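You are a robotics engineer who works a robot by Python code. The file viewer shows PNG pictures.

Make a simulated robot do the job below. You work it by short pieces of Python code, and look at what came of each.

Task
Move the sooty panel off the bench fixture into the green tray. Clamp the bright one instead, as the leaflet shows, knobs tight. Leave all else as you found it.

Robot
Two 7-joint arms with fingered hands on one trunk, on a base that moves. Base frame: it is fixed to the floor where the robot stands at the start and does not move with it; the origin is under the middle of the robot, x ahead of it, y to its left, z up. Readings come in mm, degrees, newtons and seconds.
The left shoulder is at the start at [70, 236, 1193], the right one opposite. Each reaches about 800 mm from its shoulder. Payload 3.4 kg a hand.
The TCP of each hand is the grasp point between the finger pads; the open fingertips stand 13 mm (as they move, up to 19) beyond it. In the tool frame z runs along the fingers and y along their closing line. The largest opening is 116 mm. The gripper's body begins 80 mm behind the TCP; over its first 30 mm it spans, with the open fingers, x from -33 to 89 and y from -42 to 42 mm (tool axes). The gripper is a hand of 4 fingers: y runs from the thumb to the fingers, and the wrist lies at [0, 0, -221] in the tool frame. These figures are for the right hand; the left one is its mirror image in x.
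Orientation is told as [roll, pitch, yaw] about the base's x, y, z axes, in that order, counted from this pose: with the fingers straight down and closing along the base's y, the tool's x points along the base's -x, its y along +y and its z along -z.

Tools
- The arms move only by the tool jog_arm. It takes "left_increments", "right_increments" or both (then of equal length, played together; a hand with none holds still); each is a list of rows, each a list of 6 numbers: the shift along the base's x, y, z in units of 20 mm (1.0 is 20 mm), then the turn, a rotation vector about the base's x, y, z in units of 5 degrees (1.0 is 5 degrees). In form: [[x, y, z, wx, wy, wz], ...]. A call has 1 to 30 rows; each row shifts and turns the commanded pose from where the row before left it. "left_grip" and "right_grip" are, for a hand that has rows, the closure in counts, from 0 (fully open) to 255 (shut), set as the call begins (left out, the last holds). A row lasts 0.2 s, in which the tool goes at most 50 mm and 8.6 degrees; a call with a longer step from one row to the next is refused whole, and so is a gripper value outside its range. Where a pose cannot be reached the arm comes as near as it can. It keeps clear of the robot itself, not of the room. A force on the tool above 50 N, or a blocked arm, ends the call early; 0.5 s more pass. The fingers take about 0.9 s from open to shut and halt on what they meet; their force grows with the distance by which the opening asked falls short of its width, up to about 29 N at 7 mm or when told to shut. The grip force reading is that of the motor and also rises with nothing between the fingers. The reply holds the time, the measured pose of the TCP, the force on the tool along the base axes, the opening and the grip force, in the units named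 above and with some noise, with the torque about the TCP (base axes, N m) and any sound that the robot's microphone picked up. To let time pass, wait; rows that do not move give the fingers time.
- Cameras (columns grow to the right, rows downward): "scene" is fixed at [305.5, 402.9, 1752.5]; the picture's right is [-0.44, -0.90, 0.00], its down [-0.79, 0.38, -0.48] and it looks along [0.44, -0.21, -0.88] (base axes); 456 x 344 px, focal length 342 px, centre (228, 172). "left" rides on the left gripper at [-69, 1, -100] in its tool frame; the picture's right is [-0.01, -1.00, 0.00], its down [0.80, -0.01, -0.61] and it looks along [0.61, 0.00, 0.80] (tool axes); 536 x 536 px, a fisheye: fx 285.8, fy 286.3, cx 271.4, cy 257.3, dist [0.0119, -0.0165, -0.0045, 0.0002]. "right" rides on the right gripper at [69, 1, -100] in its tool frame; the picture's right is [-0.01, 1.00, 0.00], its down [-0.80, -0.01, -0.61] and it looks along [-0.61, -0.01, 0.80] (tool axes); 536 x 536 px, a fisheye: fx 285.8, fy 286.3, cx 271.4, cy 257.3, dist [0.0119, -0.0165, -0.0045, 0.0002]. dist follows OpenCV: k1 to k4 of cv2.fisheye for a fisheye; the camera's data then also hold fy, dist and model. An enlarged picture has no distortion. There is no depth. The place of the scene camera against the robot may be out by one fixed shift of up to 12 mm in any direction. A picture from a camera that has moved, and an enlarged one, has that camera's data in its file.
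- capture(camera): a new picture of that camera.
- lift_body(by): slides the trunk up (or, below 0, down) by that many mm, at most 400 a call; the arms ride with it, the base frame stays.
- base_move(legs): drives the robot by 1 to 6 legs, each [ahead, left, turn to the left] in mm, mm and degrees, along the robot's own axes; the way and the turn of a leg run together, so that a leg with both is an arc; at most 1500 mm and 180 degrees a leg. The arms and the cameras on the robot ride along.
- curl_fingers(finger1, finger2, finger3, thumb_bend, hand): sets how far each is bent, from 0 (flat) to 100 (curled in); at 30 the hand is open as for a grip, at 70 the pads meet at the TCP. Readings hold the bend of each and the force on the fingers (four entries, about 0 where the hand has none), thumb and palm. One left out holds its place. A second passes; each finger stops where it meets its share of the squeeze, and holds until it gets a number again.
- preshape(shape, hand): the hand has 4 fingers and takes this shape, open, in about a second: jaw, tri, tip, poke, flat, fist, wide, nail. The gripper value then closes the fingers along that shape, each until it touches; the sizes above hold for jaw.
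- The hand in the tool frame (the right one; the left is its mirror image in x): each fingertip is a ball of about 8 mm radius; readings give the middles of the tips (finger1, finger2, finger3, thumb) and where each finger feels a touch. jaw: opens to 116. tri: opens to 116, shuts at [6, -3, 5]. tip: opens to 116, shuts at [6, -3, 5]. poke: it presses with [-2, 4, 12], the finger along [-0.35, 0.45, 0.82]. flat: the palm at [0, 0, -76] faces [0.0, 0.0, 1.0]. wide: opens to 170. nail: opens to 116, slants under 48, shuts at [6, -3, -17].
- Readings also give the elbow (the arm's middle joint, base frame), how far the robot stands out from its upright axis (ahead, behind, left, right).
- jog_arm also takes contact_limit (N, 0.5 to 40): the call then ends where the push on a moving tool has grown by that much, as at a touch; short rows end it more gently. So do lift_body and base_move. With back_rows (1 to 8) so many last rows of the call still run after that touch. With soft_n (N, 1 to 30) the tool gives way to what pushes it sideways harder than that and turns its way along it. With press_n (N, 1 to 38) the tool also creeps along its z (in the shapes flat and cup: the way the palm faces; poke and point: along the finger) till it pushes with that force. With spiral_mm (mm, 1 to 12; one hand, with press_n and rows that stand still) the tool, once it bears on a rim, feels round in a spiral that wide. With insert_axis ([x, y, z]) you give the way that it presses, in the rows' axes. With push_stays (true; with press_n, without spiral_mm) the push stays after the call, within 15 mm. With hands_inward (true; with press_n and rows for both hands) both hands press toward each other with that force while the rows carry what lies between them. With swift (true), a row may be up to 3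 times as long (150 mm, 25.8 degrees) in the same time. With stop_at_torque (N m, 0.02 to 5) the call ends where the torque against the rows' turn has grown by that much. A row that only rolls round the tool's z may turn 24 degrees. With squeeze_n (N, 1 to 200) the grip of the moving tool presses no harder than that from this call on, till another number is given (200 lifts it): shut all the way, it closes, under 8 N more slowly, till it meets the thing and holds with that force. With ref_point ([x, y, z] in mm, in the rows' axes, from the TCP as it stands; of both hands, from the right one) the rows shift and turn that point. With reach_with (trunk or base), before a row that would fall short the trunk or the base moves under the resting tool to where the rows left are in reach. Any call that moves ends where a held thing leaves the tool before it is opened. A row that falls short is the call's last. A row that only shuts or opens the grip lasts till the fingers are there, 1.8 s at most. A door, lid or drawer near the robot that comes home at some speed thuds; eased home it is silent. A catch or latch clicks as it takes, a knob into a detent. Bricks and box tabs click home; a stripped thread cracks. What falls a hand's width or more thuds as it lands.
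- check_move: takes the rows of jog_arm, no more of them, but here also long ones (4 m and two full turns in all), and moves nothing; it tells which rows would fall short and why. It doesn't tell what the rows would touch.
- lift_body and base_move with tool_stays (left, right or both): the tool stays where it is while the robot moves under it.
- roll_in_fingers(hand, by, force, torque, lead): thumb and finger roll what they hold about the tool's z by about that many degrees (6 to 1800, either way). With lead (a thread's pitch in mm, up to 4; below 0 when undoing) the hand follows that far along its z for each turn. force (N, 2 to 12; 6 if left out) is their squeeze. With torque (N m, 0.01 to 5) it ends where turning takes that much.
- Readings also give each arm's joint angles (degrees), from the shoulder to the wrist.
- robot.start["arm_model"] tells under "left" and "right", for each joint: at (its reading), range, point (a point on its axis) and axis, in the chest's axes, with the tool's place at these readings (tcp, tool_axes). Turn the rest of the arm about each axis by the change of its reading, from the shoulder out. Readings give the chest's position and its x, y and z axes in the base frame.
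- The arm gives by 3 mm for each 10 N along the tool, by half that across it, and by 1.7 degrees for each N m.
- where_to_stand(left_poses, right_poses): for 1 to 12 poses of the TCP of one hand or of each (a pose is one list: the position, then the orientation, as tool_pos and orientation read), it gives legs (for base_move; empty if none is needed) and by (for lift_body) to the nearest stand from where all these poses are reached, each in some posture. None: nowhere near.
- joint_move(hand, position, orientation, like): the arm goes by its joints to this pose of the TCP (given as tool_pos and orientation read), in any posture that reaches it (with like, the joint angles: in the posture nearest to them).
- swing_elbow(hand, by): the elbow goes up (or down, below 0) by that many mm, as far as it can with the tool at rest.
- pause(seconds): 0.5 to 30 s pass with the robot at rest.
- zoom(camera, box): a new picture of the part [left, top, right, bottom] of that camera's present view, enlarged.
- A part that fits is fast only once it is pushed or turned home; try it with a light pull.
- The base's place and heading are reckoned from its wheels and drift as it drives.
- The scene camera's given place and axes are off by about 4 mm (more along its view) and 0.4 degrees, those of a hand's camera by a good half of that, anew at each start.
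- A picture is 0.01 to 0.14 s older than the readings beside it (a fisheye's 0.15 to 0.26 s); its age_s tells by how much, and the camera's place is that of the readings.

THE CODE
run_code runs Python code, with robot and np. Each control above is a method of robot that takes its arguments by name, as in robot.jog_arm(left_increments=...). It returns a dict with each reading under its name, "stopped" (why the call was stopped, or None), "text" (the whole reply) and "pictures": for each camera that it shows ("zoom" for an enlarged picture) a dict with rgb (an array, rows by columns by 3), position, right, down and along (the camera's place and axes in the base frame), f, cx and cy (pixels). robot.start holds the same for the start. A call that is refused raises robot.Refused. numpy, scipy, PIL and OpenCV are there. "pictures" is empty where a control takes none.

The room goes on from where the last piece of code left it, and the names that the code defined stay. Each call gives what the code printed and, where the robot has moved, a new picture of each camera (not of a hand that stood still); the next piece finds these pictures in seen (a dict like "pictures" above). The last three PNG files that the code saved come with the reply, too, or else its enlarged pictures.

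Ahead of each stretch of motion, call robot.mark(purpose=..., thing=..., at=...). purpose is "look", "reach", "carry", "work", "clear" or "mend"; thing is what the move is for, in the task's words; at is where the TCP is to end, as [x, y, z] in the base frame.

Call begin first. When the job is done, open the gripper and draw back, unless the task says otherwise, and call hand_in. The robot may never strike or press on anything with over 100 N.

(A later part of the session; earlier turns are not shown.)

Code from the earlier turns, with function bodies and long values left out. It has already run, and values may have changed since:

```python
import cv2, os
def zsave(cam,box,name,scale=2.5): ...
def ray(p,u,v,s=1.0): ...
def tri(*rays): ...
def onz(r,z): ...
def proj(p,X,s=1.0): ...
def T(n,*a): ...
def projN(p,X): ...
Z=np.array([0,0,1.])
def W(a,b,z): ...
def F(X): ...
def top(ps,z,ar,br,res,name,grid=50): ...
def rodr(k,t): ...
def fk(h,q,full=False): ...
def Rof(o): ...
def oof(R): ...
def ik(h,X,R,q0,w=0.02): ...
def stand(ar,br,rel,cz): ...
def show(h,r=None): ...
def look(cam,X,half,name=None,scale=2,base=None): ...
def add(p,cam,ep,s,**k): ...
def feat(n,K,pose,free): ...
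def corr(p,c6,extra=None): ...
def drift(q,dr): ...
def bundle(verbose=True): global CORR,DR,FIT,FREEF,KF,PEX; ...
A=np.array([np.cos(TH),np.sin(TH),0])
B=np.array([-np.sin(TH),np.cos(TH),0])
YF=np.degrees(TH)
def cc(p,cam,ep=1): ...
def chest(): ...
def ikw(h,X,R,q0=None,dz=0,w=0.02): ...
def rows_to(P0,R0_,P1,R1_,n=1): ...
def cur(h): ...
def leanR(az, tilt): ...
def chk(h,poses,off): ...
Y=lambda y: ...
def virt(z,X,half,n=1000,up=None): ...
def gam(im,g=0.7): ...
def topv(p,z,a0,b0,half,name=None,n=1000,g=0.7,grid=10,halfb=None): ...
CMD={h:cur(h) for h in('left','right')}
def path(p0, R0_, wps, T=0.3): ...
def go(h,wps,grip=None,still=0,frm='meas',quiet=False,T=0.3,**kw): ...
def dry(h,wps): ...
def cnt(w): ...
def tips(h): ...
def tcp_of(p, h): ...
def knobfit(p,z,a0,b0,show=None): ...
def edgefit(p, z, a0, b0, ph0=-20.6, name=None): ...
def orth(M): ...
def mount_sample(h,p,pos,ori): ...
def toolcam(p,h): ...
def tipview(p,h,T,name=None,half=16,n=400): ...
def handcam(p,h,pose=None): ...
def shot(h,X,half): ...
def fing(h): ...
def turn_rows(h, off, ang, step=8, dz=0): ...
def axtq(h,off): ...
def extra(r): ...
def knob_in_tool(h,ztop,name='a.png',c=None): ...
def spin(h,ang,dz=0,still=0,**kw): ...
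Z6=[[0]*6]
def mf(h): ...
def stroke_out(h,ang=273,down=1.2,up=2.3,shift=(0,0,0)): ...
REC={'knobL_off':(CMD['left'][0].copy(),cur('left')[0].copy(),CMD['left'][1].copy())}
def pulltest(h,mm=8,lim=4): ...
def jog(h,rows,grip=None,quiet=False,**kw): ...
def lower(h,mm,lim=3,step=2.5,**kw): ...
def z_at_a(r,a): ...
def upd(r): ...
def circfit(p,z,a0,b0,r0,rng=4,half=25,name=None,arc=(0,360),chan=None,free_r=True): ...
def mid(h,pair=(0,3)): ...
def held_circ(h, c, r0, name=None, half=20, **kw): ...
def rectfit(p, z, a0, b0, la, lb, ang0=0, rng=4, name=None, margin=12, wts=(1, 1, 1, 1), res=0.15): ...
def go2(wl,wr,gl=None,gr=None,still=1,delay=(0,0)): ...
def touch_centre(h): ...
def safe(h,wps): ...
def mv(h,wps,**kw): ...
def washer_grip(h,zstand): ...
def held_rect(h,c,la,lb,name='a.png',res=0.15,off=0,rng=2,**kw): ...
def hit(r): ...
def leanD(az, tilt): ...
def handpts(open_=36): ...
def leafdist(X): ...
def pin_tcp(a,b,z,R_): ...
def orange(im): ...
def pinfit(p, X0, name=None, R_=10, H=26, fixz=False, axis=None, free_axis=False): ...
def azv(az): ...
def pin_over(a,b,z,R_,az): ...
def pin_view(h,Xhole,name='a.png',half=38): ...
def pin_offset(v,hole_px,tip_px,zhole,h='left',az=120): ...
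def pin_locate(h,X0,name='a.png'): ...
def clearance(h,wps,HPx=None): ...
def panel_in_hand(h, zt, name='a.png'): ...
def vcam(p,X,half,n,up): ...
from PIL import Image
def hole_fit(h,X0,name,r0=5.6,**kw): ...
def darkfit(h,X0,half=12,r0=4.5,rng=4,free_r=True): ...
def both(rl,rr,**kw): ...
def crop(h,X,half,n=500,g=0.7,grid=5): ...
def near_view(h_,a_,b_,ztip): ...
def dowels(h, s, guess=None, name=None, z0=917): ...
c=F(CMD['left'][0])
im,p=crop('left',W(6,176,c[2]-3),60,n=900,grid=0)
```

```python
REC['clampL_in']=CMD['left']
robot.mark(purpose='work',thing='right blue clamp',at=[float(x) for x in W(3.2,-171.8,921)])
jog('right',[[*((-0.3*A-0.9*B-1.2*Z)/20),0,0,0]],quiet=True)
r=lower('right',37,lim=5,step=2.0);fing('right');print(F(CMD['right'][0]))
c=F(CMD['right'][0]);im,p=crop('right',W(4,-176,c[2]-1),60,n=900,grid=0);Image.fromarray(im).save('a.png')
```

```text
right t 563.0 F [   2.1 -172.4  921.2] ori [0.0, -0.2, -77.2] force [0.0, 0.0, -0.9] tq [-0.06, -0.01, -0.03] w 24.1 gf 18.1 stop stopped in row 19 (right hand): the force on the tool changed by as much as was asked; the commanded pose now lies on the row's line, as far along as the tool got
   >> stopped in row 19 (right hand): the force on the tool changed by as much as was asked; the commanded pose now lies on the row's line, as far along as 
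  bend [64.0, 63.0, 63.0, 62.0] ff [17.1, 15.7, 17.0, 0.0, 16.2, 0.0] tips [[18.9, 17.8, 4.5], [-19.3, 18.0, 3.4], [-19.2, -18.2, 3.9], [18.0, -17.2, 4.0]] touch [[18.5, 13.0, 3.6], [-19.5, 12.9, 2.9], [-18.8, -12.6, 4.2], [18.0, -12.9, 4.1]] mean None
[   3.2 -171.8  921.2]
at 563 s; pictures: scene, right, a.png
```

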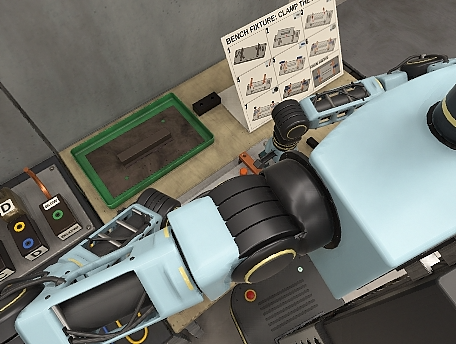

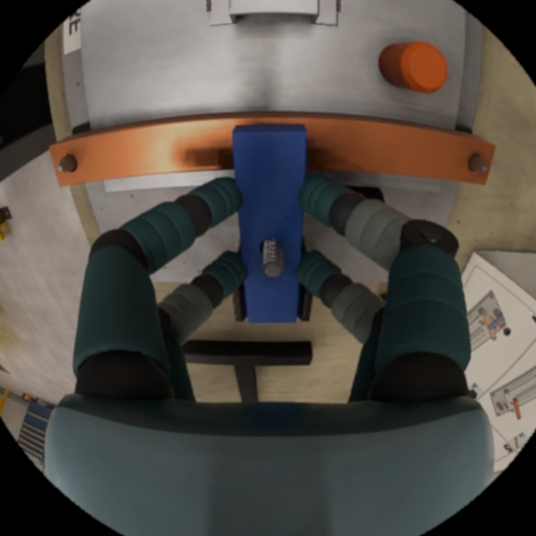

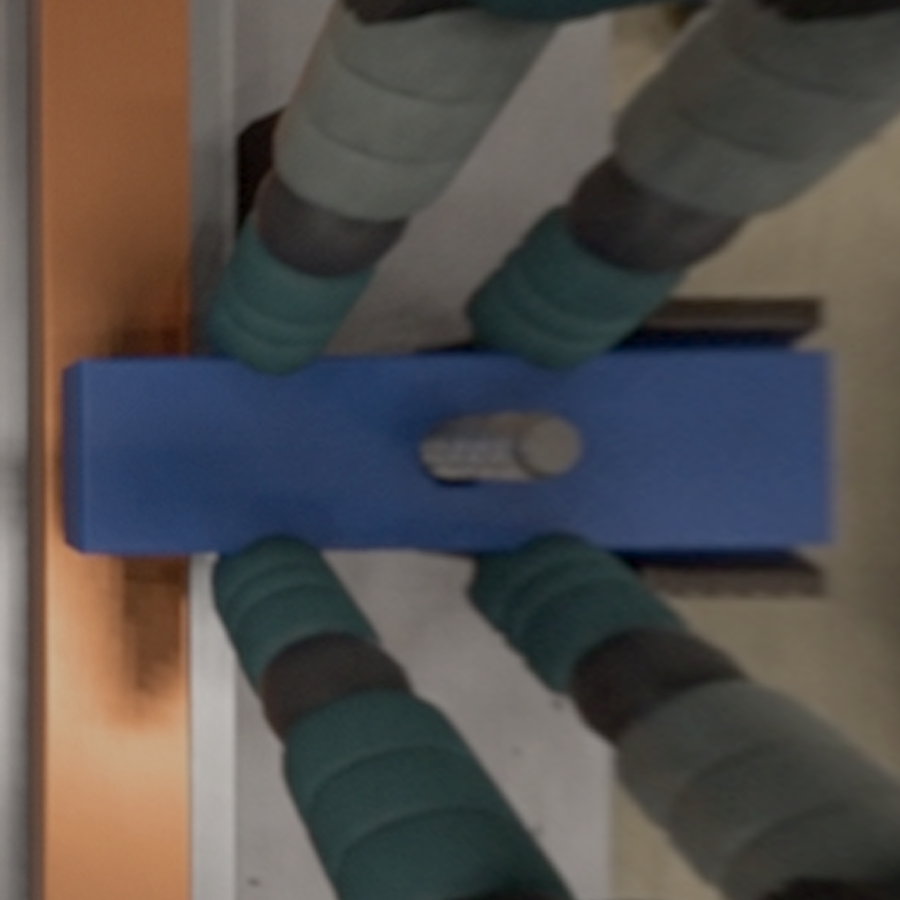

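```python
REC['clampR_in']=CMD['right']
robot.mark(purpose='clear',thing='blue clamps',at=[float(x) for x in W(6,171,955)])
both([[0,0,-0.7/20,0,0,0]]+Z6*2,[[0,0,-0.5/20,0,0,0]]+Z6*2,left_grip=int(cnt(33)),right_grip=int(cnt(33)))
pl=F(CMD['left'][0]);pr=F(CMD['right'][0]);RW=Y(YF)
wl=[(W(pl[0],pl[1],956),None,80),(W(60,168,960),Y(YF-55),140,45),(W(158,160,925),RW,140,45),(W(161,160,890),RW,80)]
wr=[(W(pr[0],pr[1],956),None,80),(W(-52,-208,956),RW,100,45),(W(-59,-212,935),RW,70),(W(-59,-212,905),RW,70)]
safe('left',wl);safe('right',wr)
robot.mark(purpose='reach',thing='washers',at=[float(x) for x in W(161,160,866)])
r=go2(wl,wr,still=2)
WA={}
for h_,(a_,b_,z_) in (('left',(180,159,855)),('right',(-78,-212,870))):
    p=shot(h_,W(a_,b_,z_),30);x,vis=circfit(p,z_,a_,b_,12,rng=6,half=22,name=h_+'.png');xi,_=circfit(p,z_,x[0],x[1],5,rng=1.5,half=22);print(h_,x,xi);WA[h_]=x
```

```text
left t 564.7 F [  2.9 171.  920.4] ori [0.0, 0.3, -77.9] force [-0.1, -0.6, -0.8] tq [0.0, 0.01, 0.03] w 32.8 gf 0.0 stop None
right t 564.7 F [   2.8 -171.7  922.4] ori [0.1, -0.1, -77.2] force [-0.4, 0.2, 0.5] tq [0.02, 0.03, 0.03] w 33.8 gf 0.0 stop None
Traceback (most recent call last):
  File "code143", line 10, in <module>
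    r=go2(wl,wr,still=2)
  File "code60", line 9, in go2
    r=upd(robot.jog_arm(left_increments=[list(map(float,w)) for w in a[:k]],right_increments=[list(map(float,w)) for w in b[:k]],**kw));LAST['r']=r;gl=gr=None
          ~~~~~~~~~~~~~^^^^^^^^^^^^^^^^^^^^^^^^^^^^^^^^^^^^^^^^^^^^^^^^^^^^^^^^^^^^^^^^^^^^^^^^^^^^^^^^^^^^^^^^^^^^^^^^^^^^^^^^^^^^^^^
Refused: row 5 steps farther than a row can; nothing moved
at 565 s; pictures: scene, right, left
```

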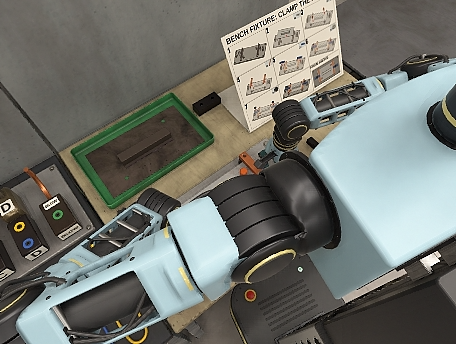

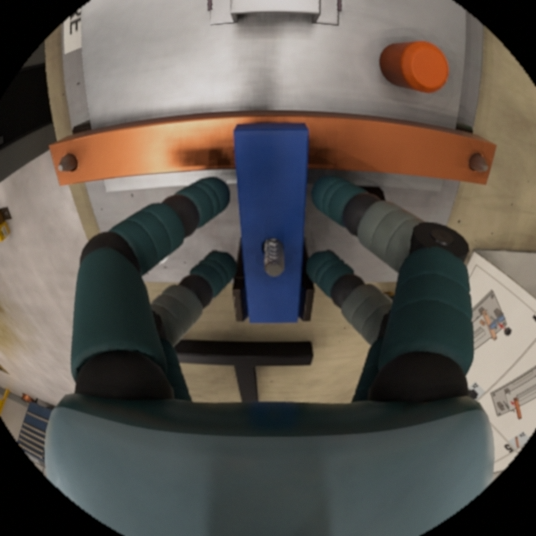

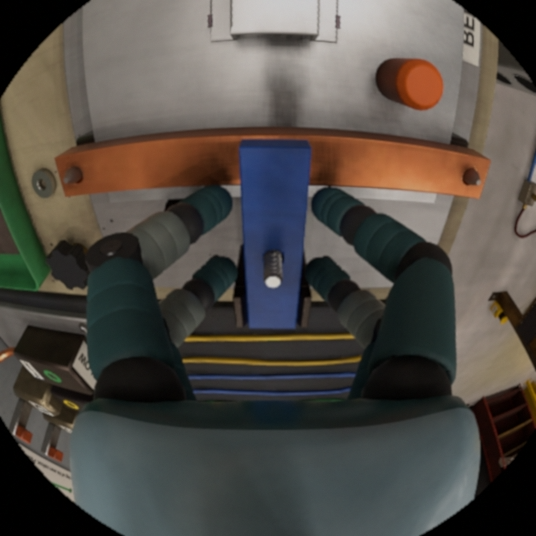

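```python
wl=[(W(pl[0],pl[1],956),None,80),(W(60,168,960),Y(YF-55),140,41),(W(158,160,925),RW,140,41),(W(161,160,890),RW,80)]
wr=[(W(pr[0],pr[1],956),None,80),(W(-52,-208,956),RW,100,41),(W(-59,-212,935),RW,70),(W(-59,-212,905),RW,70)]
r=go2(wl,wr,still=2)
WA={}
for h_,(a_,b_,z_) in (('left',(180,159,855)),('right',(-78,-212,870))):
    p=shot(h_,W(a_,b_,z_),30);x,vis=circfit(p,z_,a_,b_,12,rng=6,half=22,name=h_+'.png');xi,_=circfit(p,z_,x[0],x[1],5,rng=1.5,half=22);print(h_,x,xi);WA[h_]=x
```

```text
left t 569.0 F [157.  161.4 890.8] ori [-0.2, 0.4, 12.3] force [0.1, -0.2, 0.0] tq [0.01, 0.06, 0.02] w 33.7 gf 0.2 stop None
right t 569.0 F [ -58.5 -212.8  905.8] ori [0.2, -0.1, 12.4] force [0.3, 0.4, 0.7] tq [-0.01, 0.02, -0.03] w 34.2 gf 0.1 stop None
   >> left joints allow a turn about the tool's z of: [310.0, -100.0] | right joints allow a turn about the tool's z of: [250.0, -190.0]
left [184.5 155.7  11.9] [184.9 155.8   4.5]
right [ -78.3 -212.3   12.1] [ -78.6 -212.4    4.6]
at 569 s; pictures: scene, right, left, left.png, right.png
```

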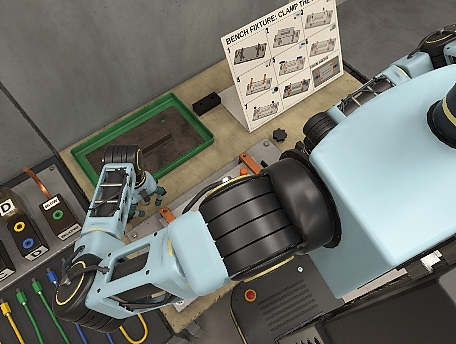

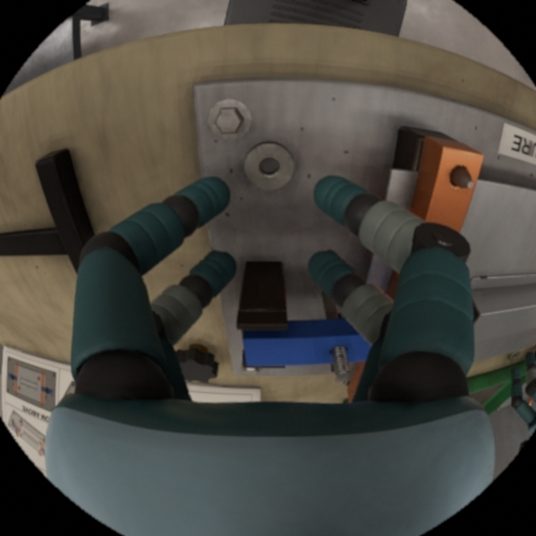

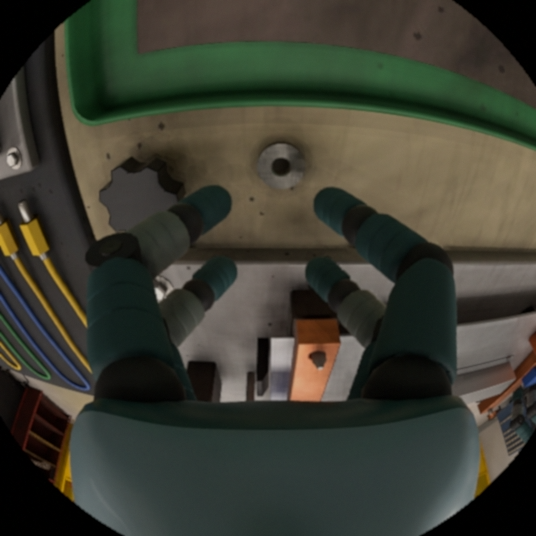

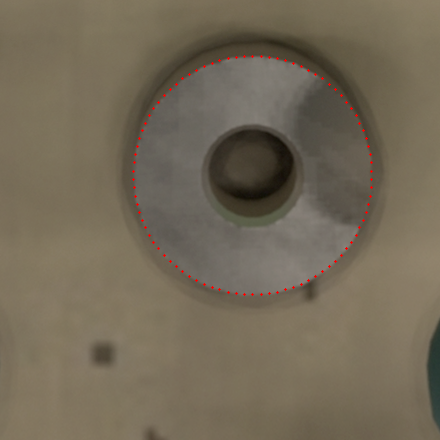

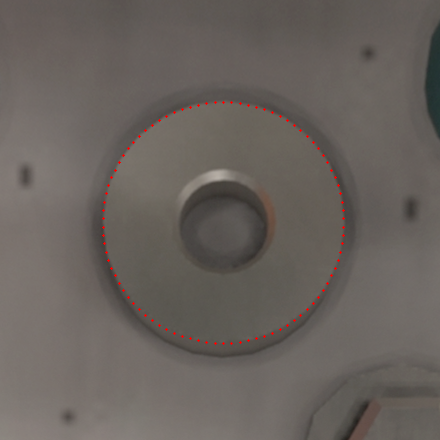

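```python
wl=[(W(165.0,155.7,880),RW,40),(W(165.0,155.7,868),RW,30)]
wr=[(W(-59.4,-212.3,883),RW,35)]
r=go2(wl,wr,still=2)
for h_,x_ in (('left',-19),('right',19)):
    X1,X2,p=held_circ(h_,[x_,0,13],12,name=h_+'.png',half=22);fing(h_)
```

```text
left t 570.5 F [162.3 156.2 867.3] ori [-0.2, 0.4, 12.3] force [0.3, 0.3, -0.4] tq [-0.02, -0.04, 0.0] w 33.7 gf 0.1 stop None
right t 570.5 F [ -59.5 -212.7  882.8] ori [0.2, -0.1, 12.4] force [-0.3, 0.4, -0.8] tq [0.06, -0.02, 0.0] w 34.2 gf 0.0 stop None
   >> left joints allow a turn about the tool's z of: [310.0, -100.0] | right joints allow a turn about the tool's z of: [250.0, -190.0]
  circle tool [-19.3   0.2  13. ] r 12.01 by size [-19.4   0.2  12.9]
  bend [59.0, 59.0, 59.0, 58.0] ff [0.0, 0.0, 0.1, 0.0, 0.1, 0.0] tips [[-18.9, 24.7, 3.8], [19.6, 24.5, 3.9], [18.9, -24.2, 5.4], [-18.0, -24.8, 5.2]] touch None mean [0.12, 0.31, -0.05]
  circle tool [17.4 -1.  13. ] r 12.15 by size [18.  -0.9 11.6]
  bend [59.0, 59.0, 59.0, 58.0] ff [0.0, 0.0, 0.0, 0.0, 0.1, 0.1] tips [[19.2, 25.2, 4.0], [-19.9, 24.9, 4.0], [-18.6, -24.7, 5.6], [18.3, -24.0, 4.7]] touch None mean [-0.33, 0.49, 0.16]
at 571 s; pictures: scene, right, left, left.png, right.png
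```

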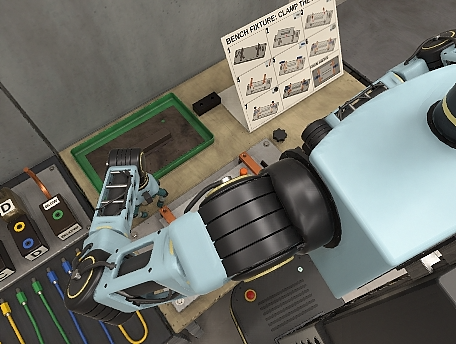

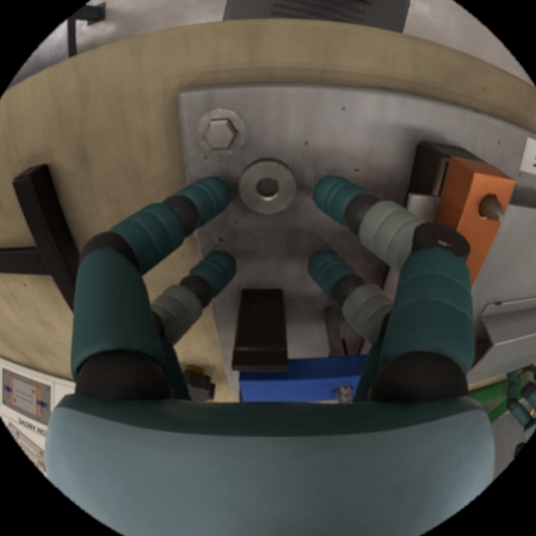

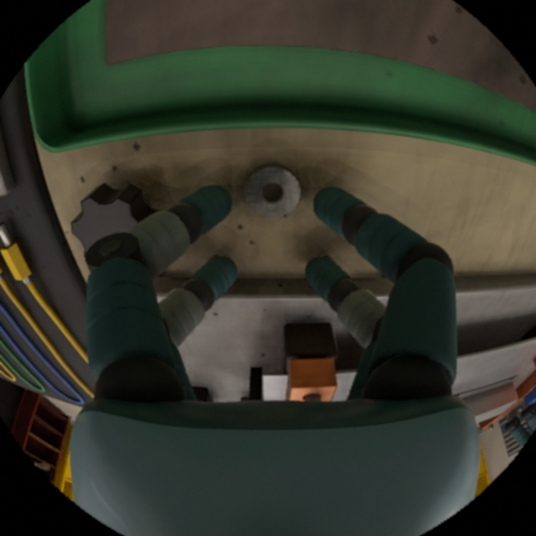

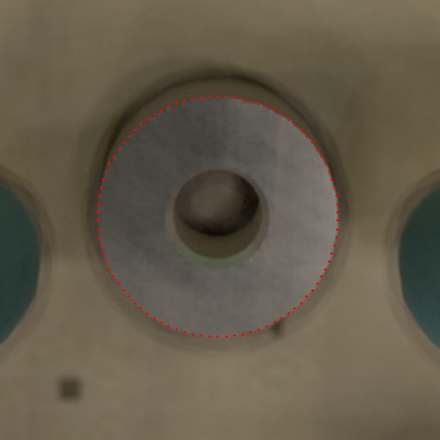

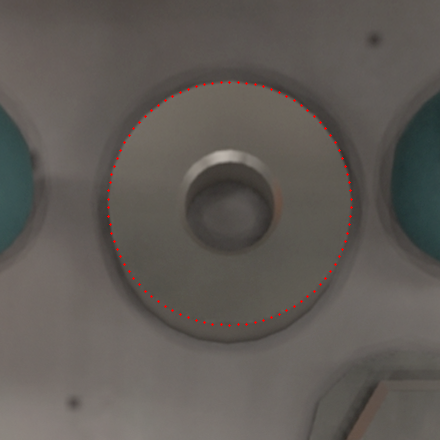

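```python
robot.mark(purpose='reach',thing='left washer',at=[float(x) for x in W(165,155.7,865)])
washer_grip('left',864)
X1,X2,p=held_circ('left',[-19,0,10.5],12,name='left.png',half=22);show('left')
```

```text
left t 572.4 F [160.9 155.8 864.5] ori [-0.3, 0.3, 12.2] force [-0.2, 0.6, 1.7] tq [-0.05, -0.03, -0.02] w 34.2 gf 0.0 stop None
  bend [59.0, 59.0, 59.0, 58.0] ff [0.6, 0.3, 0.0, 0.1, 1.7, 0.0] tips [[-18.9, 24.7, 3.8], [19.6, 24.5, 3.9], [18.9, -24.2, 5.4], [-19.0, -25.0, 4.3]] touch [[-20.9, 25.8, 13.0], None, None, [-18.7, -26.4, 14.1]] mean [-0.04, -0.11, 0.64]
left t 575.8 F [162.2 155.6 866.2] ori [0.0, 0.2, 12.3] force [-0.9, 1.0, 5.8] tq [0.0, -0.1, 0.02] w 8.2 gf 7.7 stop None
  bend [68.0, 70.0, 72.0, 66.0] ff [5.7, 0.0, 0.0, 0.1, 6.4, 0.0] tips [[-19.0, 11.3, 3.2], [19.2, 7.2, 4.3], [19.3, -3.3, 4.0], [-18.1, -10.7, 3.0]] touch [[-18.9, 11.5, 11.5], None, None, [-19.5, -11.1, 11.1]] mean [-0.08, 0.18, 2.22]
  circle tool [-22.3   0.6  10.5] r 12.07 by size [-22.5   0.6   9.8]
left t 575.8 F [162.2 155.6 866.2] ori [0.0, 0.2, 12.3] force [-0.9, 1.0, 5.8] tq [0.0, -0.1, 0.02] w 8.2 gf 7.7 stop None
at 576 s; pictures: scene, left, left.png
```

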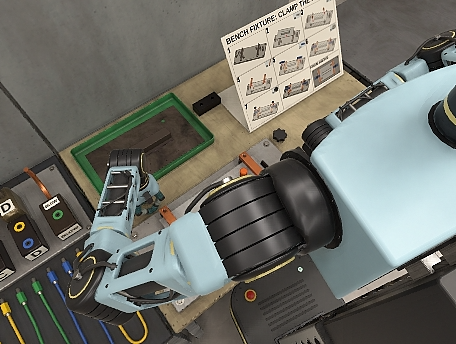

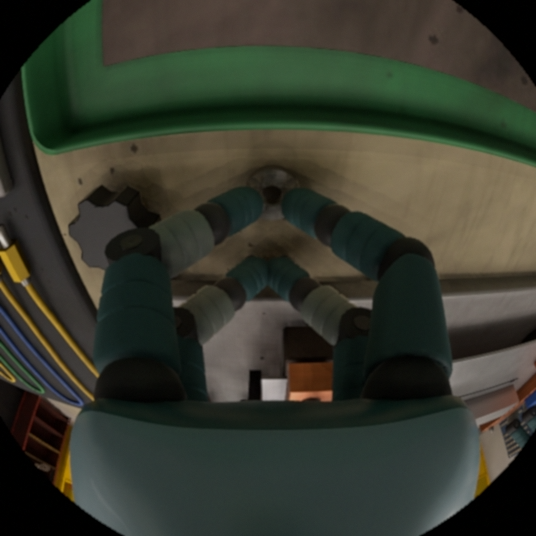

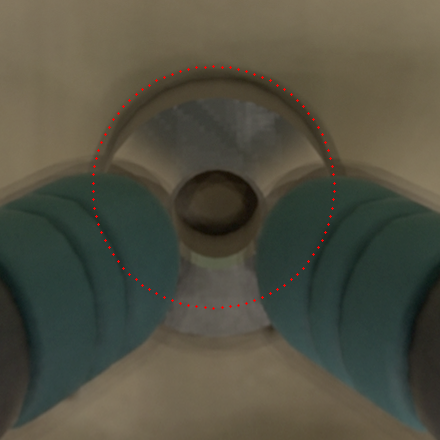

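```python
robot.mark(purpose='reach',thing='right washer',at=[float(x) for x in W(-58.5,-213.5,880)])
jog('right',[[*((0.9*A-1.2*B-1.0*Z)/20),0,0,0]],quiet=True)
washer_grip('right',879.5)
c=F(CMD['right'][0]);im,p=crop('right',W(c[0]-19,c[1],c[2]-10.5),22,n=600);Image.fromarray(im).save('right.png');show('right');print(c)
```

```text
right t 578.3 F [ -59.9 -213.1  879.4] ori [0.2, -0.1, 12.4] force [-1.1, 0.2, 4.4] tq [0.02, 0.11, 0.02] w 33.4 gf 0.0 stop None
  bend [59.0, 59.0, 58.0, 58.0] ff [2.7, 0.0, 0.2, 0.0, 1.3, 0.0] tips [[19.7, 24.7, 4.6], [-19.9, 24.9, 4.0], [-18.5, -25.6, 5.0], [18.9, -25.1, 5.0]] touch [[19.2, 25.8, 14.0], None, None, [14.7, -26.6, 14.1]] mean [-0.01, 0.03, 1.67]
right t 582.0 F [ -60.9 -212.7  882.5] ori [0.3, -0.1, 12.4] force [-0.6, 1.1, 3.5] tq [-0.06, 0.07, 0.01] w 9.4 gf 8.1 stop None
  bend [69.0, 71.0, 71.0, 65.0] ff [3.7, 0.1, 0.0, 0.1, 4.9, 0.1] tips [[19.2, 11.7, 2.5], [-18.4, 6.2, 4.9], [-19.0, -5.3, 4.6], [18.5, -11.8, 3.5]] touch [[18.6, 10.7, 11.8], None, None, [19.3, -11.6, 10.9]] mean [0.09, -0.11, 1.24]
right t 582.0 F [ -60.9 -212.7  882.5] ori [0.3, -0.1, 12.4] force [-0.6, 1.1, 3.5] tq [-0.06, 0.07, 0.01] w 9.4 gf 8.1 stop None
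[ -58.5 -213.5  881.4]
at 582 s; pictures: scene, right, right.png
```

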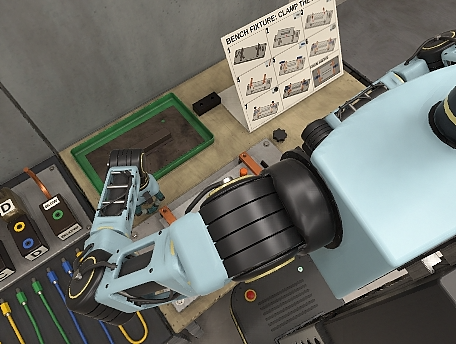

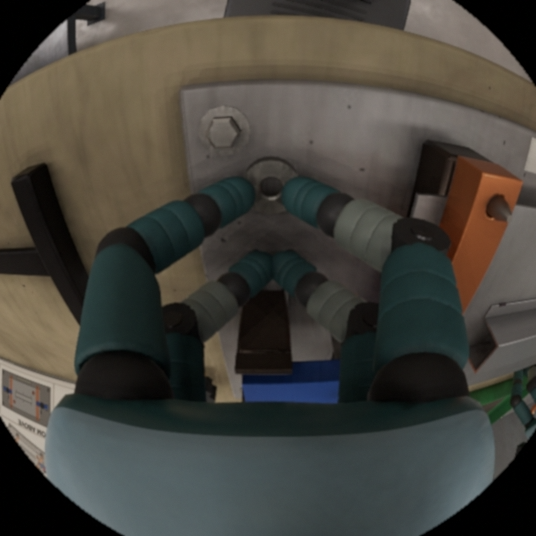

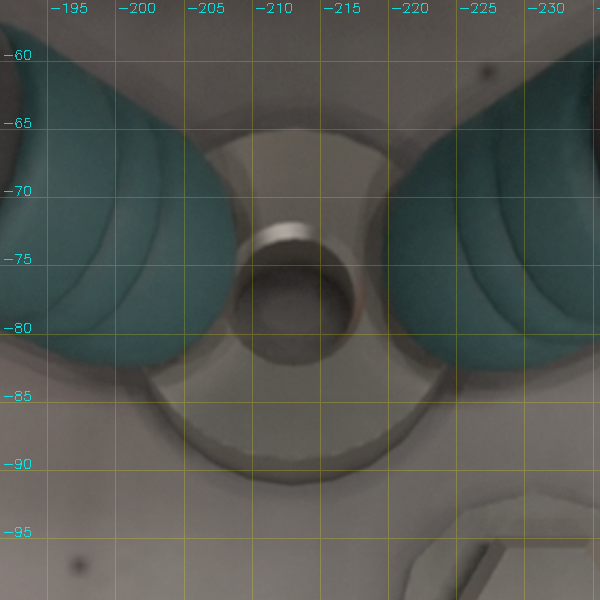

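```python
robot.mark(purpose='carry',thing='washers',at=[float(x) for x in W(-14,177,935)])
up=[[0,0,0.08,0,0,0]]*2+[[0,0,0.15,0,0,0]]*2+[[0,0,0.3,0,0,0]]*2
r=both(up,up);fing('left');fing('right')
def wview(h,n=600,dz=10.5,half=22):
    x_=-19 if h=='left' else 19
    X=CMD[h][0]+cur(h)[1]@np.array([x_,0,dz]);im,p=crop(h,X,half,n=n,grid=2 if half<20 else 5);print(h,'pinch',F(X));return im
Image.fromarray(np.hstack([wview('left'),wview('right')])).save('a.png')
```

```text
left t 583.7 F [161.6 155.3 884.7] ori [-0.1, 0.6, 12.3] force [0.1, -0.3, 0.2] tq [-0.06, 0.0, 0.0] w 7.2 gf 8.5 stop None
right t 583.7 F [ -58.  -213.5  901.1] ori [0.2, -0.2, 12.4] force [0.3, -0.3, -0.5] tq [-0.01, 0.0, -0.01] w 9.4 gf 7.8 stop None
  bend [69.0, 70.0, 72.0, 66.0] ff [3.0, 0.0, 0.0, 0.0, 3.2, 0.0] tips [[-18.8, 9.7, 2.5], [19.2, 7.2, 4.3], [19.3, -3.3, 4.0], [-18.1, -10.7, 3.0]] touch [[-17.8, 11.2, 10.9], None, None, [-18.0, -11.8, 12.1]] mean None
  bend [69.0, 71.0, 71.0, 65.0] ff [3.0, 0.0, 0.0, 0.0, 2.9, 0.0] tips [[19.2, 11.7, 2.5], [-18.4, 6.2, 4.9], [-19.0, -5.3, 4.6], [18.5, -11.8, 3.5]] touch [[18.3, 11.8, 10.9], None, None, [18.9, -12.2, 11.7]] mean None
left pinch [183.9 155.7 877. ]
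right pinch [ -77.5 -213.5  892. ]
at 584 s; pictures: scene, right, left, a.png
```

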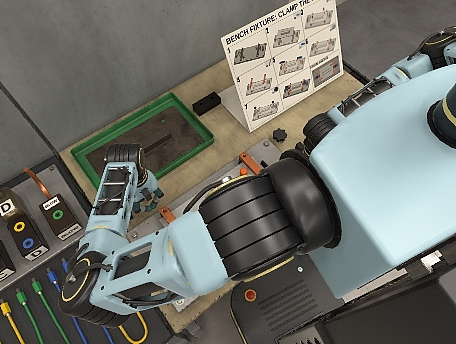

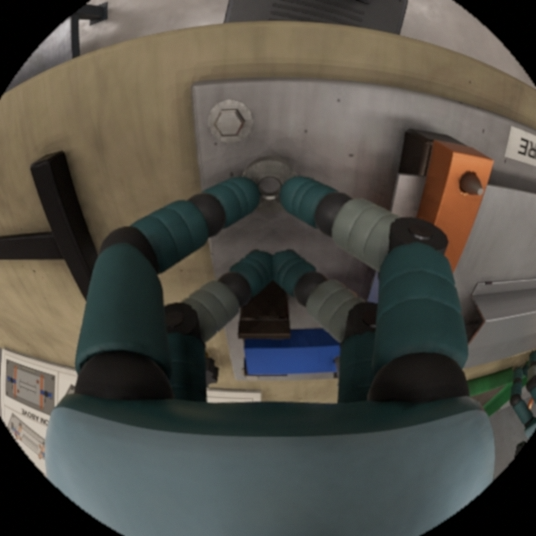

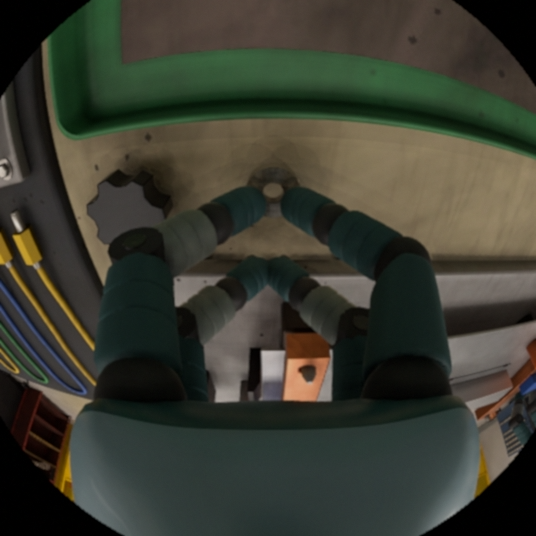

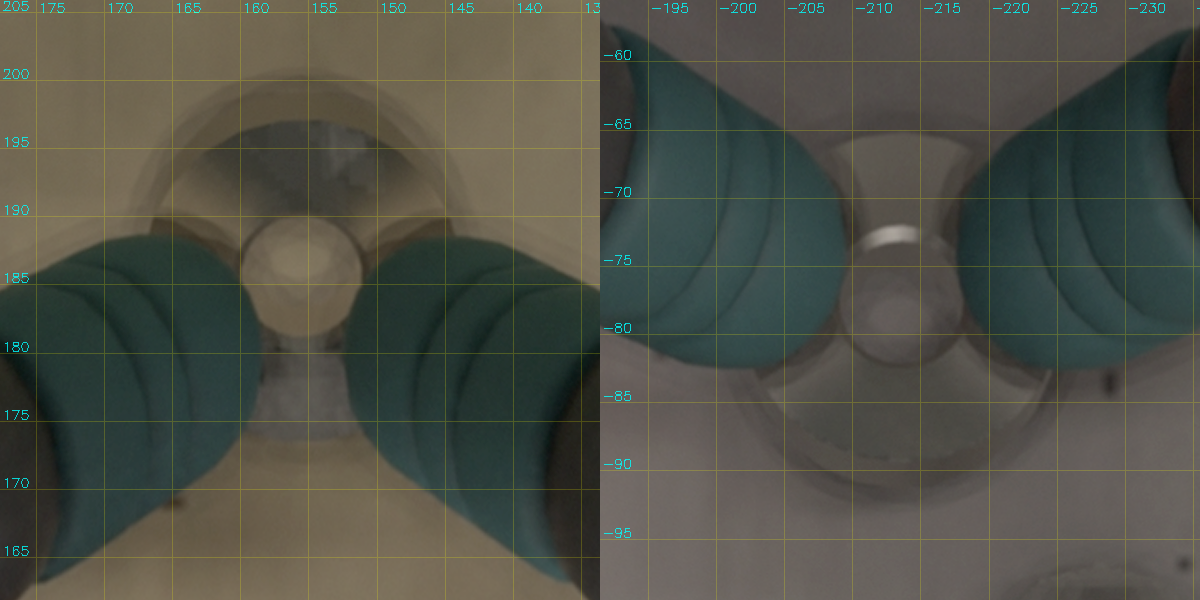

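```python
pl=F(CMD['left'][0]);pr=F(CMD['right'][0])
wl=[(W(pl[0]-3,pl[1],945),None,90),(W(135,162,963),None,90),(W(25,177,963),None,110),(W(11.5,177.3,959),None,50)]
wr=[(W(pr[0],pr[1],948),None,70),(W(-50,-203,963),None,70),(W(-15,-179,963),None,70),(W(-4,-176.5,959.5),None,40)]
safe('left',wl);safe('right',wr)
r=go2(wl,wr,still=3);fing('left');fing('right')
Image.fromarray(np.hstack([wview('left',half=16),wview('right',half=16)])).save('a.png')
i1,p=crop('left',W(6,177,936),16,n=600,grid=2);i2,p=crop('right',W(3.5,-176.5,936),16,n=600,grid=2)
Image.fromarray(np.hstack([i1,i2])).save('b.png')
```

```text
left t 587.2 F [  8.1 177.1 957.3] ori [-0.1, 0.6, 12.3] force [-0.1, -0.3, -0.5] tq [0.01, 0.02, -0.01] w 7.2 gf 7.2 stop None
right t 587.2 F [  -4.4 -176.1  957.5] ori [0.2, -0.2, 12.4] force [0.5, 0.1, -0.6] tq [0.01, 0.0, 0.0] w 9.4 gf 8.2 stop None
   >> left joints allow a turn about the tool's z of: [360.0, -10.0] | right joints allow a turn about the tool's z of: [240.0, -170.0]
  bend [69.0, 70.0, 72.0, 66.0] ff [2.9, 0.1, 0.0, 0.0, 2.8, 0.1] tips [[-18.7, 10.5, 1.2], [19.2, 7.2, 4.3], [19.3, -3.3, 4.0], [-18.1, -10.7, 3.0]] touch [[-19.4, 11.2, 10.1], None, None, [-17.6, -10.6, 12.1]] mean [-0.03, 0.05, -0.28]
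  bend [69.0, 71.0, 71.0, 65.0] ff [2.6, 0.0, 0.0, 0.0, 2.6, 0.0] tips [[19.2, 11.7, 2.5], [-18.4, 6.2, 4.9], [-19.0, -5.3, 4.6], [18.5, -11.8, 3.5]] touch [[18.2, 10.9, 10.9], None, None, [18.7, -13.3, 11.9]] mean [-0.05, 0.0, -0.32]
left pinch [ 30.4 177.3 948.3]
right pinch [ -23.  -176.5  948.9]
at 587 s; pictures: scene, right, left, a.png, b.png
```

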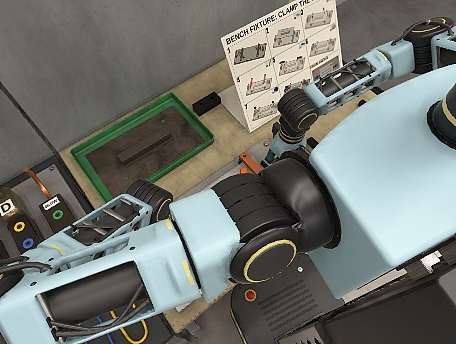

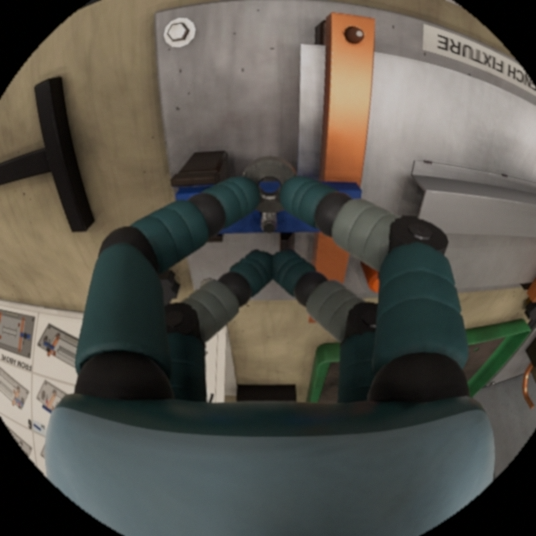

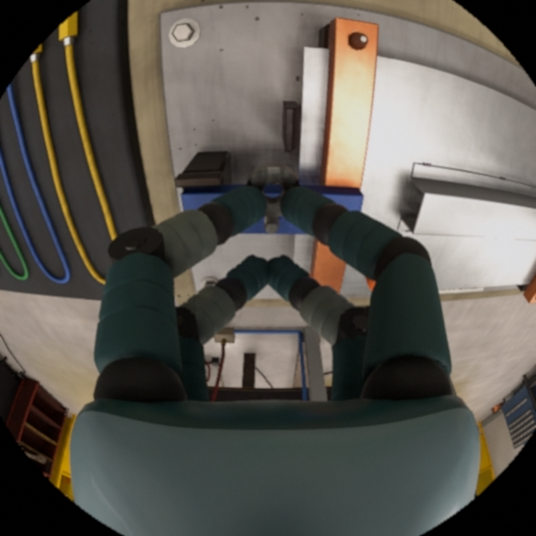

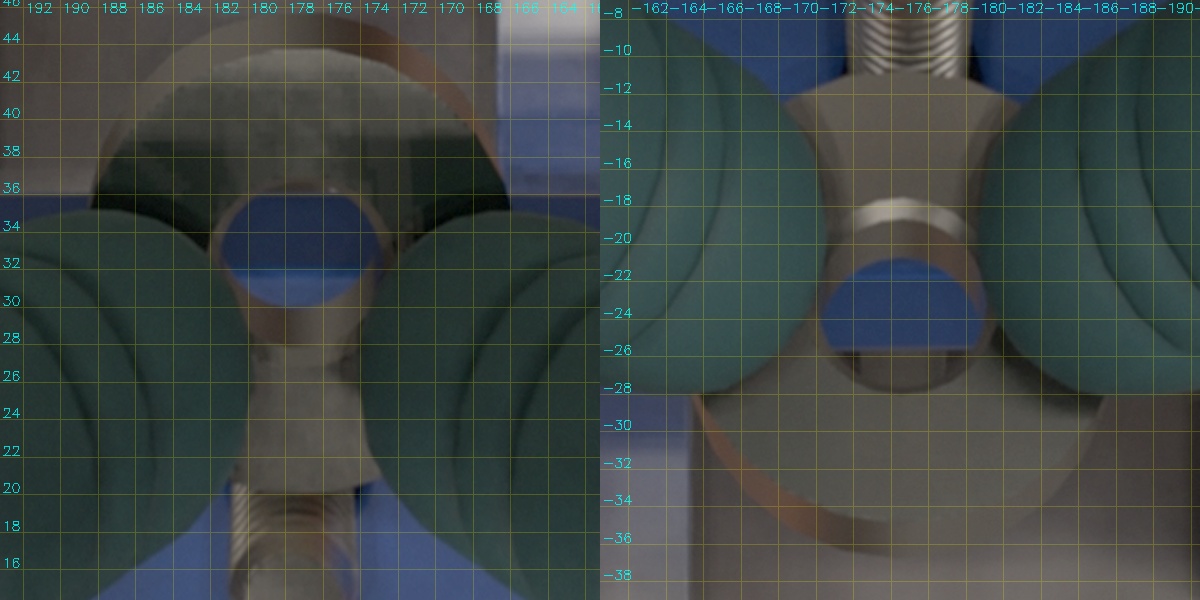

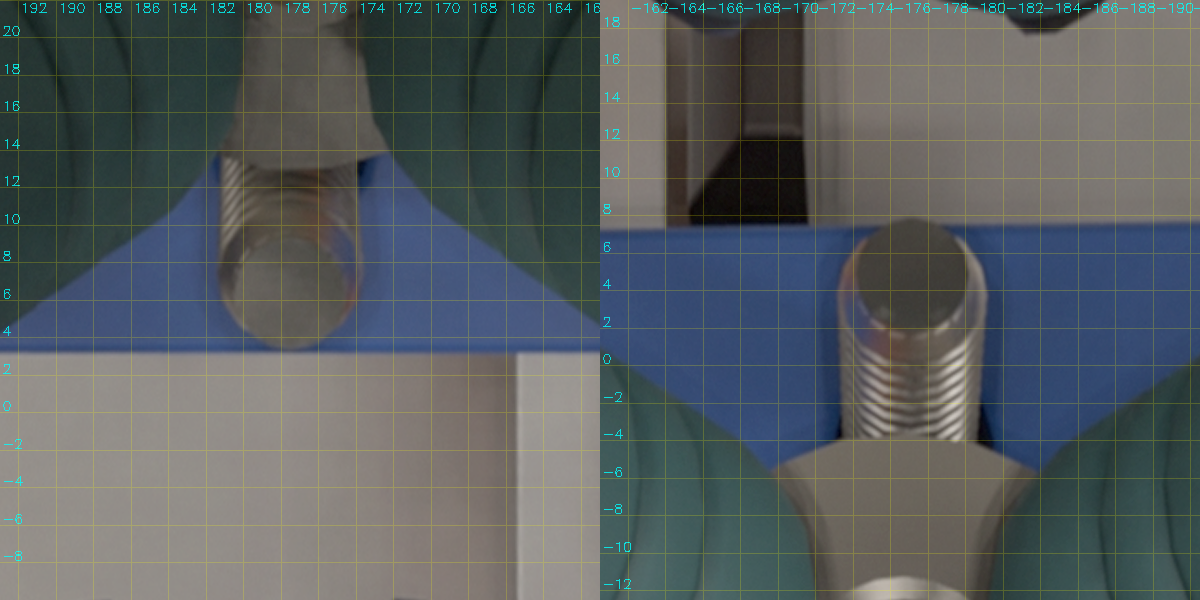

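```python
def stud_by_dowel(h,s,stud936,dg):
    p=shot(h,W(dg[0],dg[1],917),16);P=p['position']
    x,vis=circfit(p,917,dg[0],dg[1],1.4,rng=4,half=12,free_r=False)
    D=W(x[0],x[1],917);S=W(stud936[0],stud936[1],936)
    def at(dz): return P+(D-P)*(917+dz-P[2])/(917-P[2]),P+(S-P)*(936+dz-P[2])/(936-P[2])
    from scipy.optimize import brentq
    dz=brentq(lambda z:abs((at(z)[0]-at(z)[1])@A)-95.3,-10,10);d_,s_=at(dz)
    print(h,'dowel',F(d_),'stud',F(s_),'dz',round(dz,1),'raw',x);return d_,s_,cv2.resize(vis,(400,400))
dL,sL,v1=stud_by_dowel('left',1,(6.3,177.5),(101,135));dR,sR,v2=stud_by_dowel('right',-1,(4.8,-177.2),(-91.5,-135))
Image.fromarray(np.hstack([v1,v2])).save('a.png')
```

```text
left dowel [101.7 135.8 917.1] stud [  6.4 177.5 936.1] dz 0.1 raw [101.7 135.8   1.4]
right dowel [ -91.5 -135.1  918.5] stud [   3.8 -177.2  937.5] dz 1.5 raw [ -91.7 -134.7    1.4]
at 587 s; pictures: a.png
```

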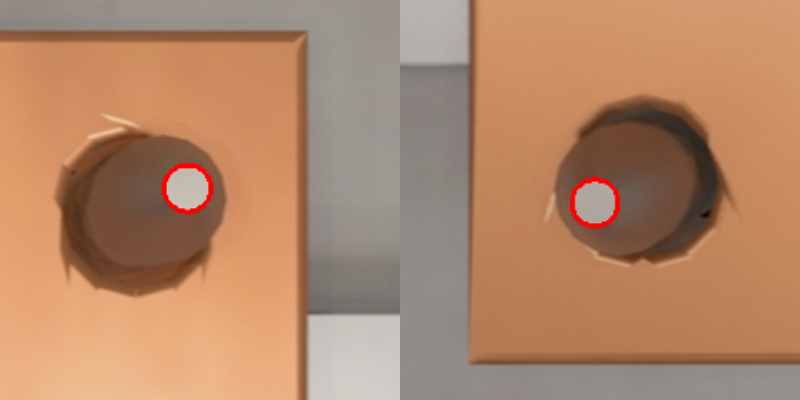

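```python
wl=[(W(11.5-25.2,177.7,956.3),None,35)]
wr=[(W(-4+26.6,-177.1,956.8),None,35)]
r=go2(wl,wr,still=2)
for h_,d_ in (('left',dL),('right',dR)):
    fa=F(d_);p=shot(h_,d_,16);x,vis=circfit(p,d_[2],fa[0],fa[1],1.4,rng=3,half=12,free_r=False);print(h_,'dowel moved',x[:2]-fa[:2])
Image.fromarray(np.hstack([wview('left',half=16),wview('right',half=16)])).save('a.png')
i1,p=crop('left',sL,16,n=600,grid=2);i2,p=crop('right',sR,16,n=600,grid=2)
Image.fromarray(np.hstack([i1,i2])).save('b.png')
```

```text
left t 588.9 F [-16.5 178.  954.9] ori [-0.1, 0.6, 12.3] force [-0.3, 1.3, -0.2] tq [0.04, 0.01, 0.0] w 7.2 gf 7.8 stop None
right t 588.9 F [  21.6 -175.   957.2] ori [0.2, -0.1, 12.4] force [-0.7, -0.4, -0.7] tq [0.02, -0.01, -0.03] w 9.4 gf 8.2 stop None
   >> left joints allow a turn about the tool's z of: [360.0, -10.0] | right joints allow a turn about the tool's z of: [240.0, -170.0]
left dowel moved [-0.8 -1.2]
right dowel moved [2.8 0.1]
left pinch [  5.2 177.7 945.6]
right pinch [   3.6 -177.1  946.3]
at 589 s; pictures: scene, right, left, a.png, b.png
```

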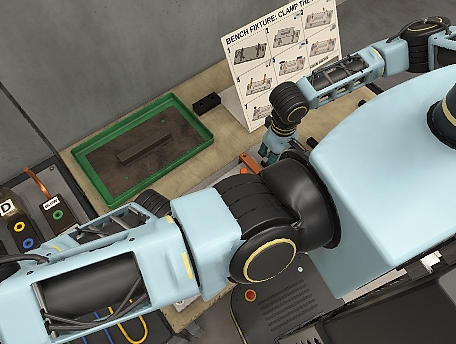

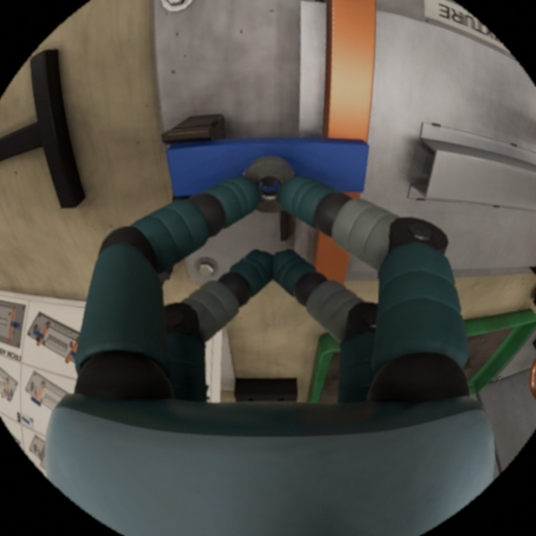

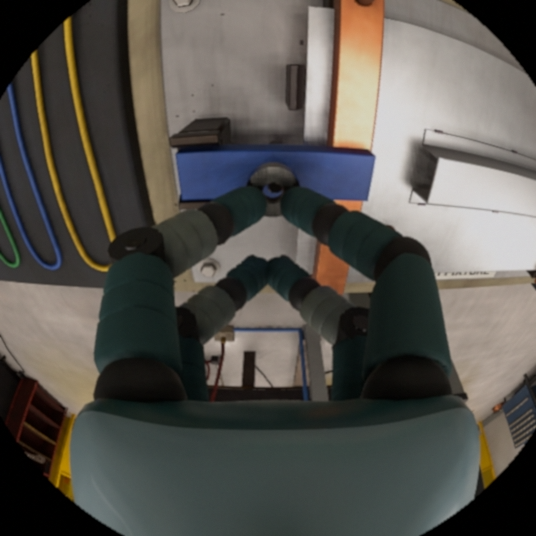

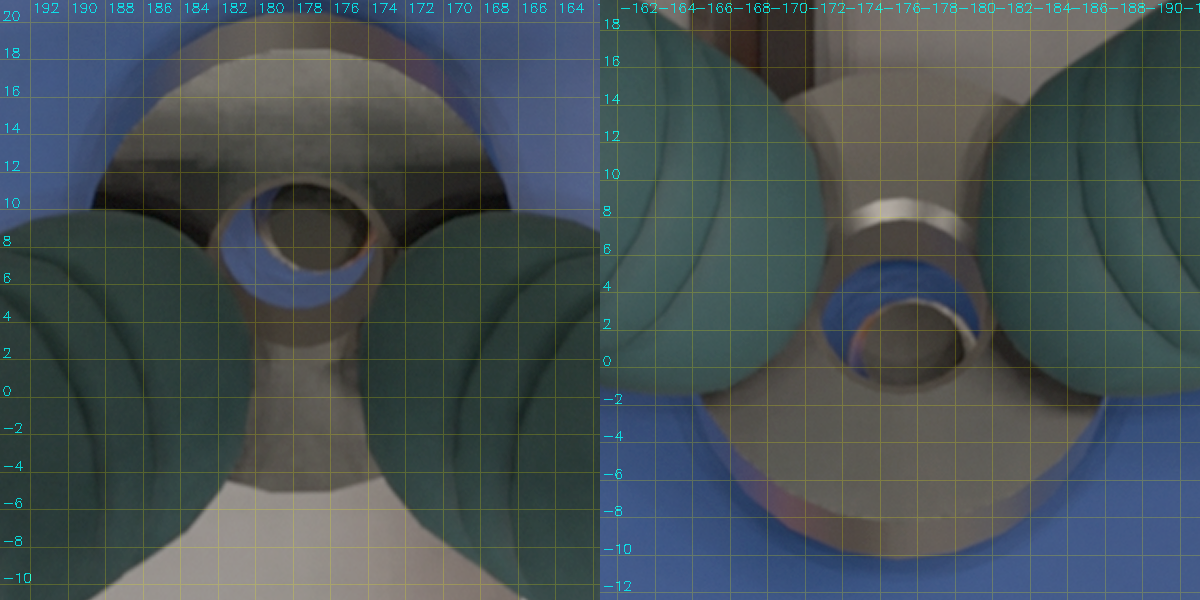

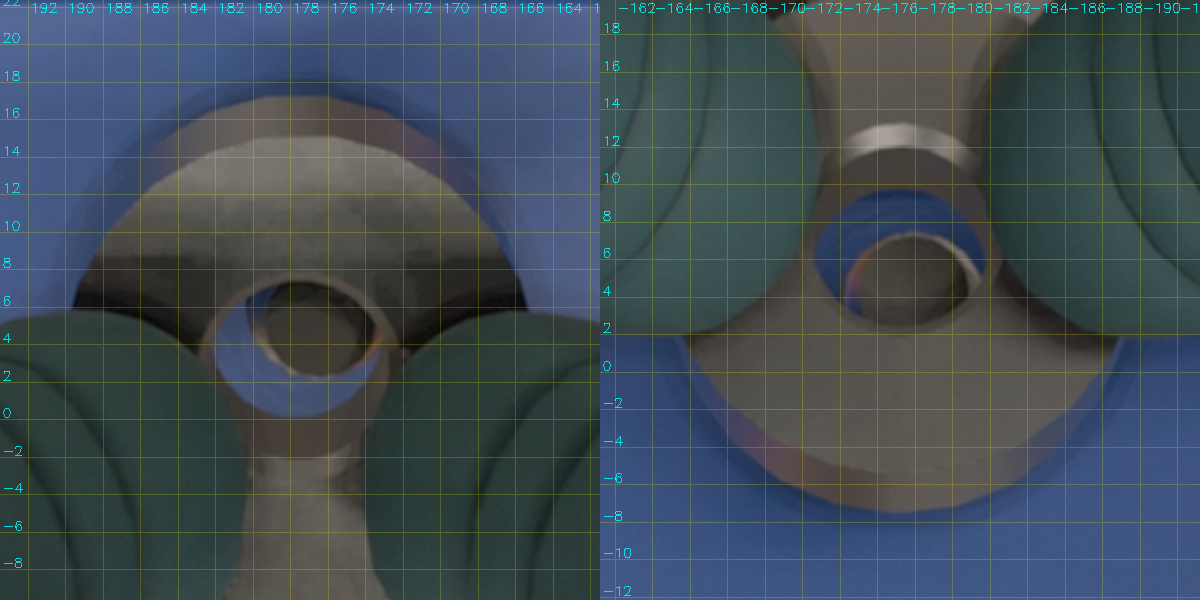

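```python
robot.mark(purpose='work',thing='washers',at=[float(x) for x in W(-14.6,176.6,944)])
dn=[[0,0,-0.07,0,0,0]]*6
r=both([[*((-0.9*A-1.1*B)/20),0,0,0]]+Z6+dn,[[*((0.4*A-0.7*B)/20),0,0,0]]+Z6+dn,contact_limit=2.5);fing('left');fing('right');print(r['stopped'])
Image.fromarray(np.hstack([wview('left',half=16),wview('right',half=16)])).save('a.png')
```

```text
left t 590.8 F [-18.3 176.2 950.5] ori [-0.1, 0.6, 12.3] force [0.2, 0.4, 0.1] tq [0.04, -0.03, 0.02] w 7.2 gf 7.7 stop stopped in row 7 (left hand): the force on the tool changed by as much as was asked; the commanded pose now lies on the row's line, as far along as the tool got
right t 590.8 F [  22.  -177.7  952.9] ori [0.2, -0.2, 12.4] force [0.2, -0.5, -0.4] tq [0.01, -0.02, 0.01] w 9.4 gf 8.0 stop stopped in row 7 (left hand): the force on the tool changed by as much as was asked; the commanded pose now lies on the row's line, as far along as the tool got
  bend [69.0, 70.0, 72.0, 66.0] ff [4.1, 0.1, 0.0, 0.1, 2.6, 0.1] tips [[-18.7, 10.5, 1.2], [19.2, 7.2, 4.3], [19.3, -3.3, 4.0], [-18.1, -10.7, 3.0]] touch [[-20.6, 11.1, 11.7], None, None, [-20.5, -11.7, 11.3]] mean None
  bend [69.0, 71.0, 71.0, 65.0] ff [2.6, 0.1, 0.1, 0.0, 2.6, 0.0] tips [[19.2, 11.7, 2.5], [-18.4, 6.2, 4.9], [-19.0, -5.3, 4.6], [18.5, -11.8, 3.5]] touch [[17.8, 11.3, 10.4], None, None, [18.8, -12.7, 12.4]] mean None
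stopped in row 7 (left hand): the force on the tool changed by as much as was asked; the commanded pose now lies on the row's line, as far along as the tool got
left pinch [  0.6 176.1 939.8]
right pinch [   3.1 -177.7  942.3]
at 591 s; pictures: scene, right, left, a.png
```

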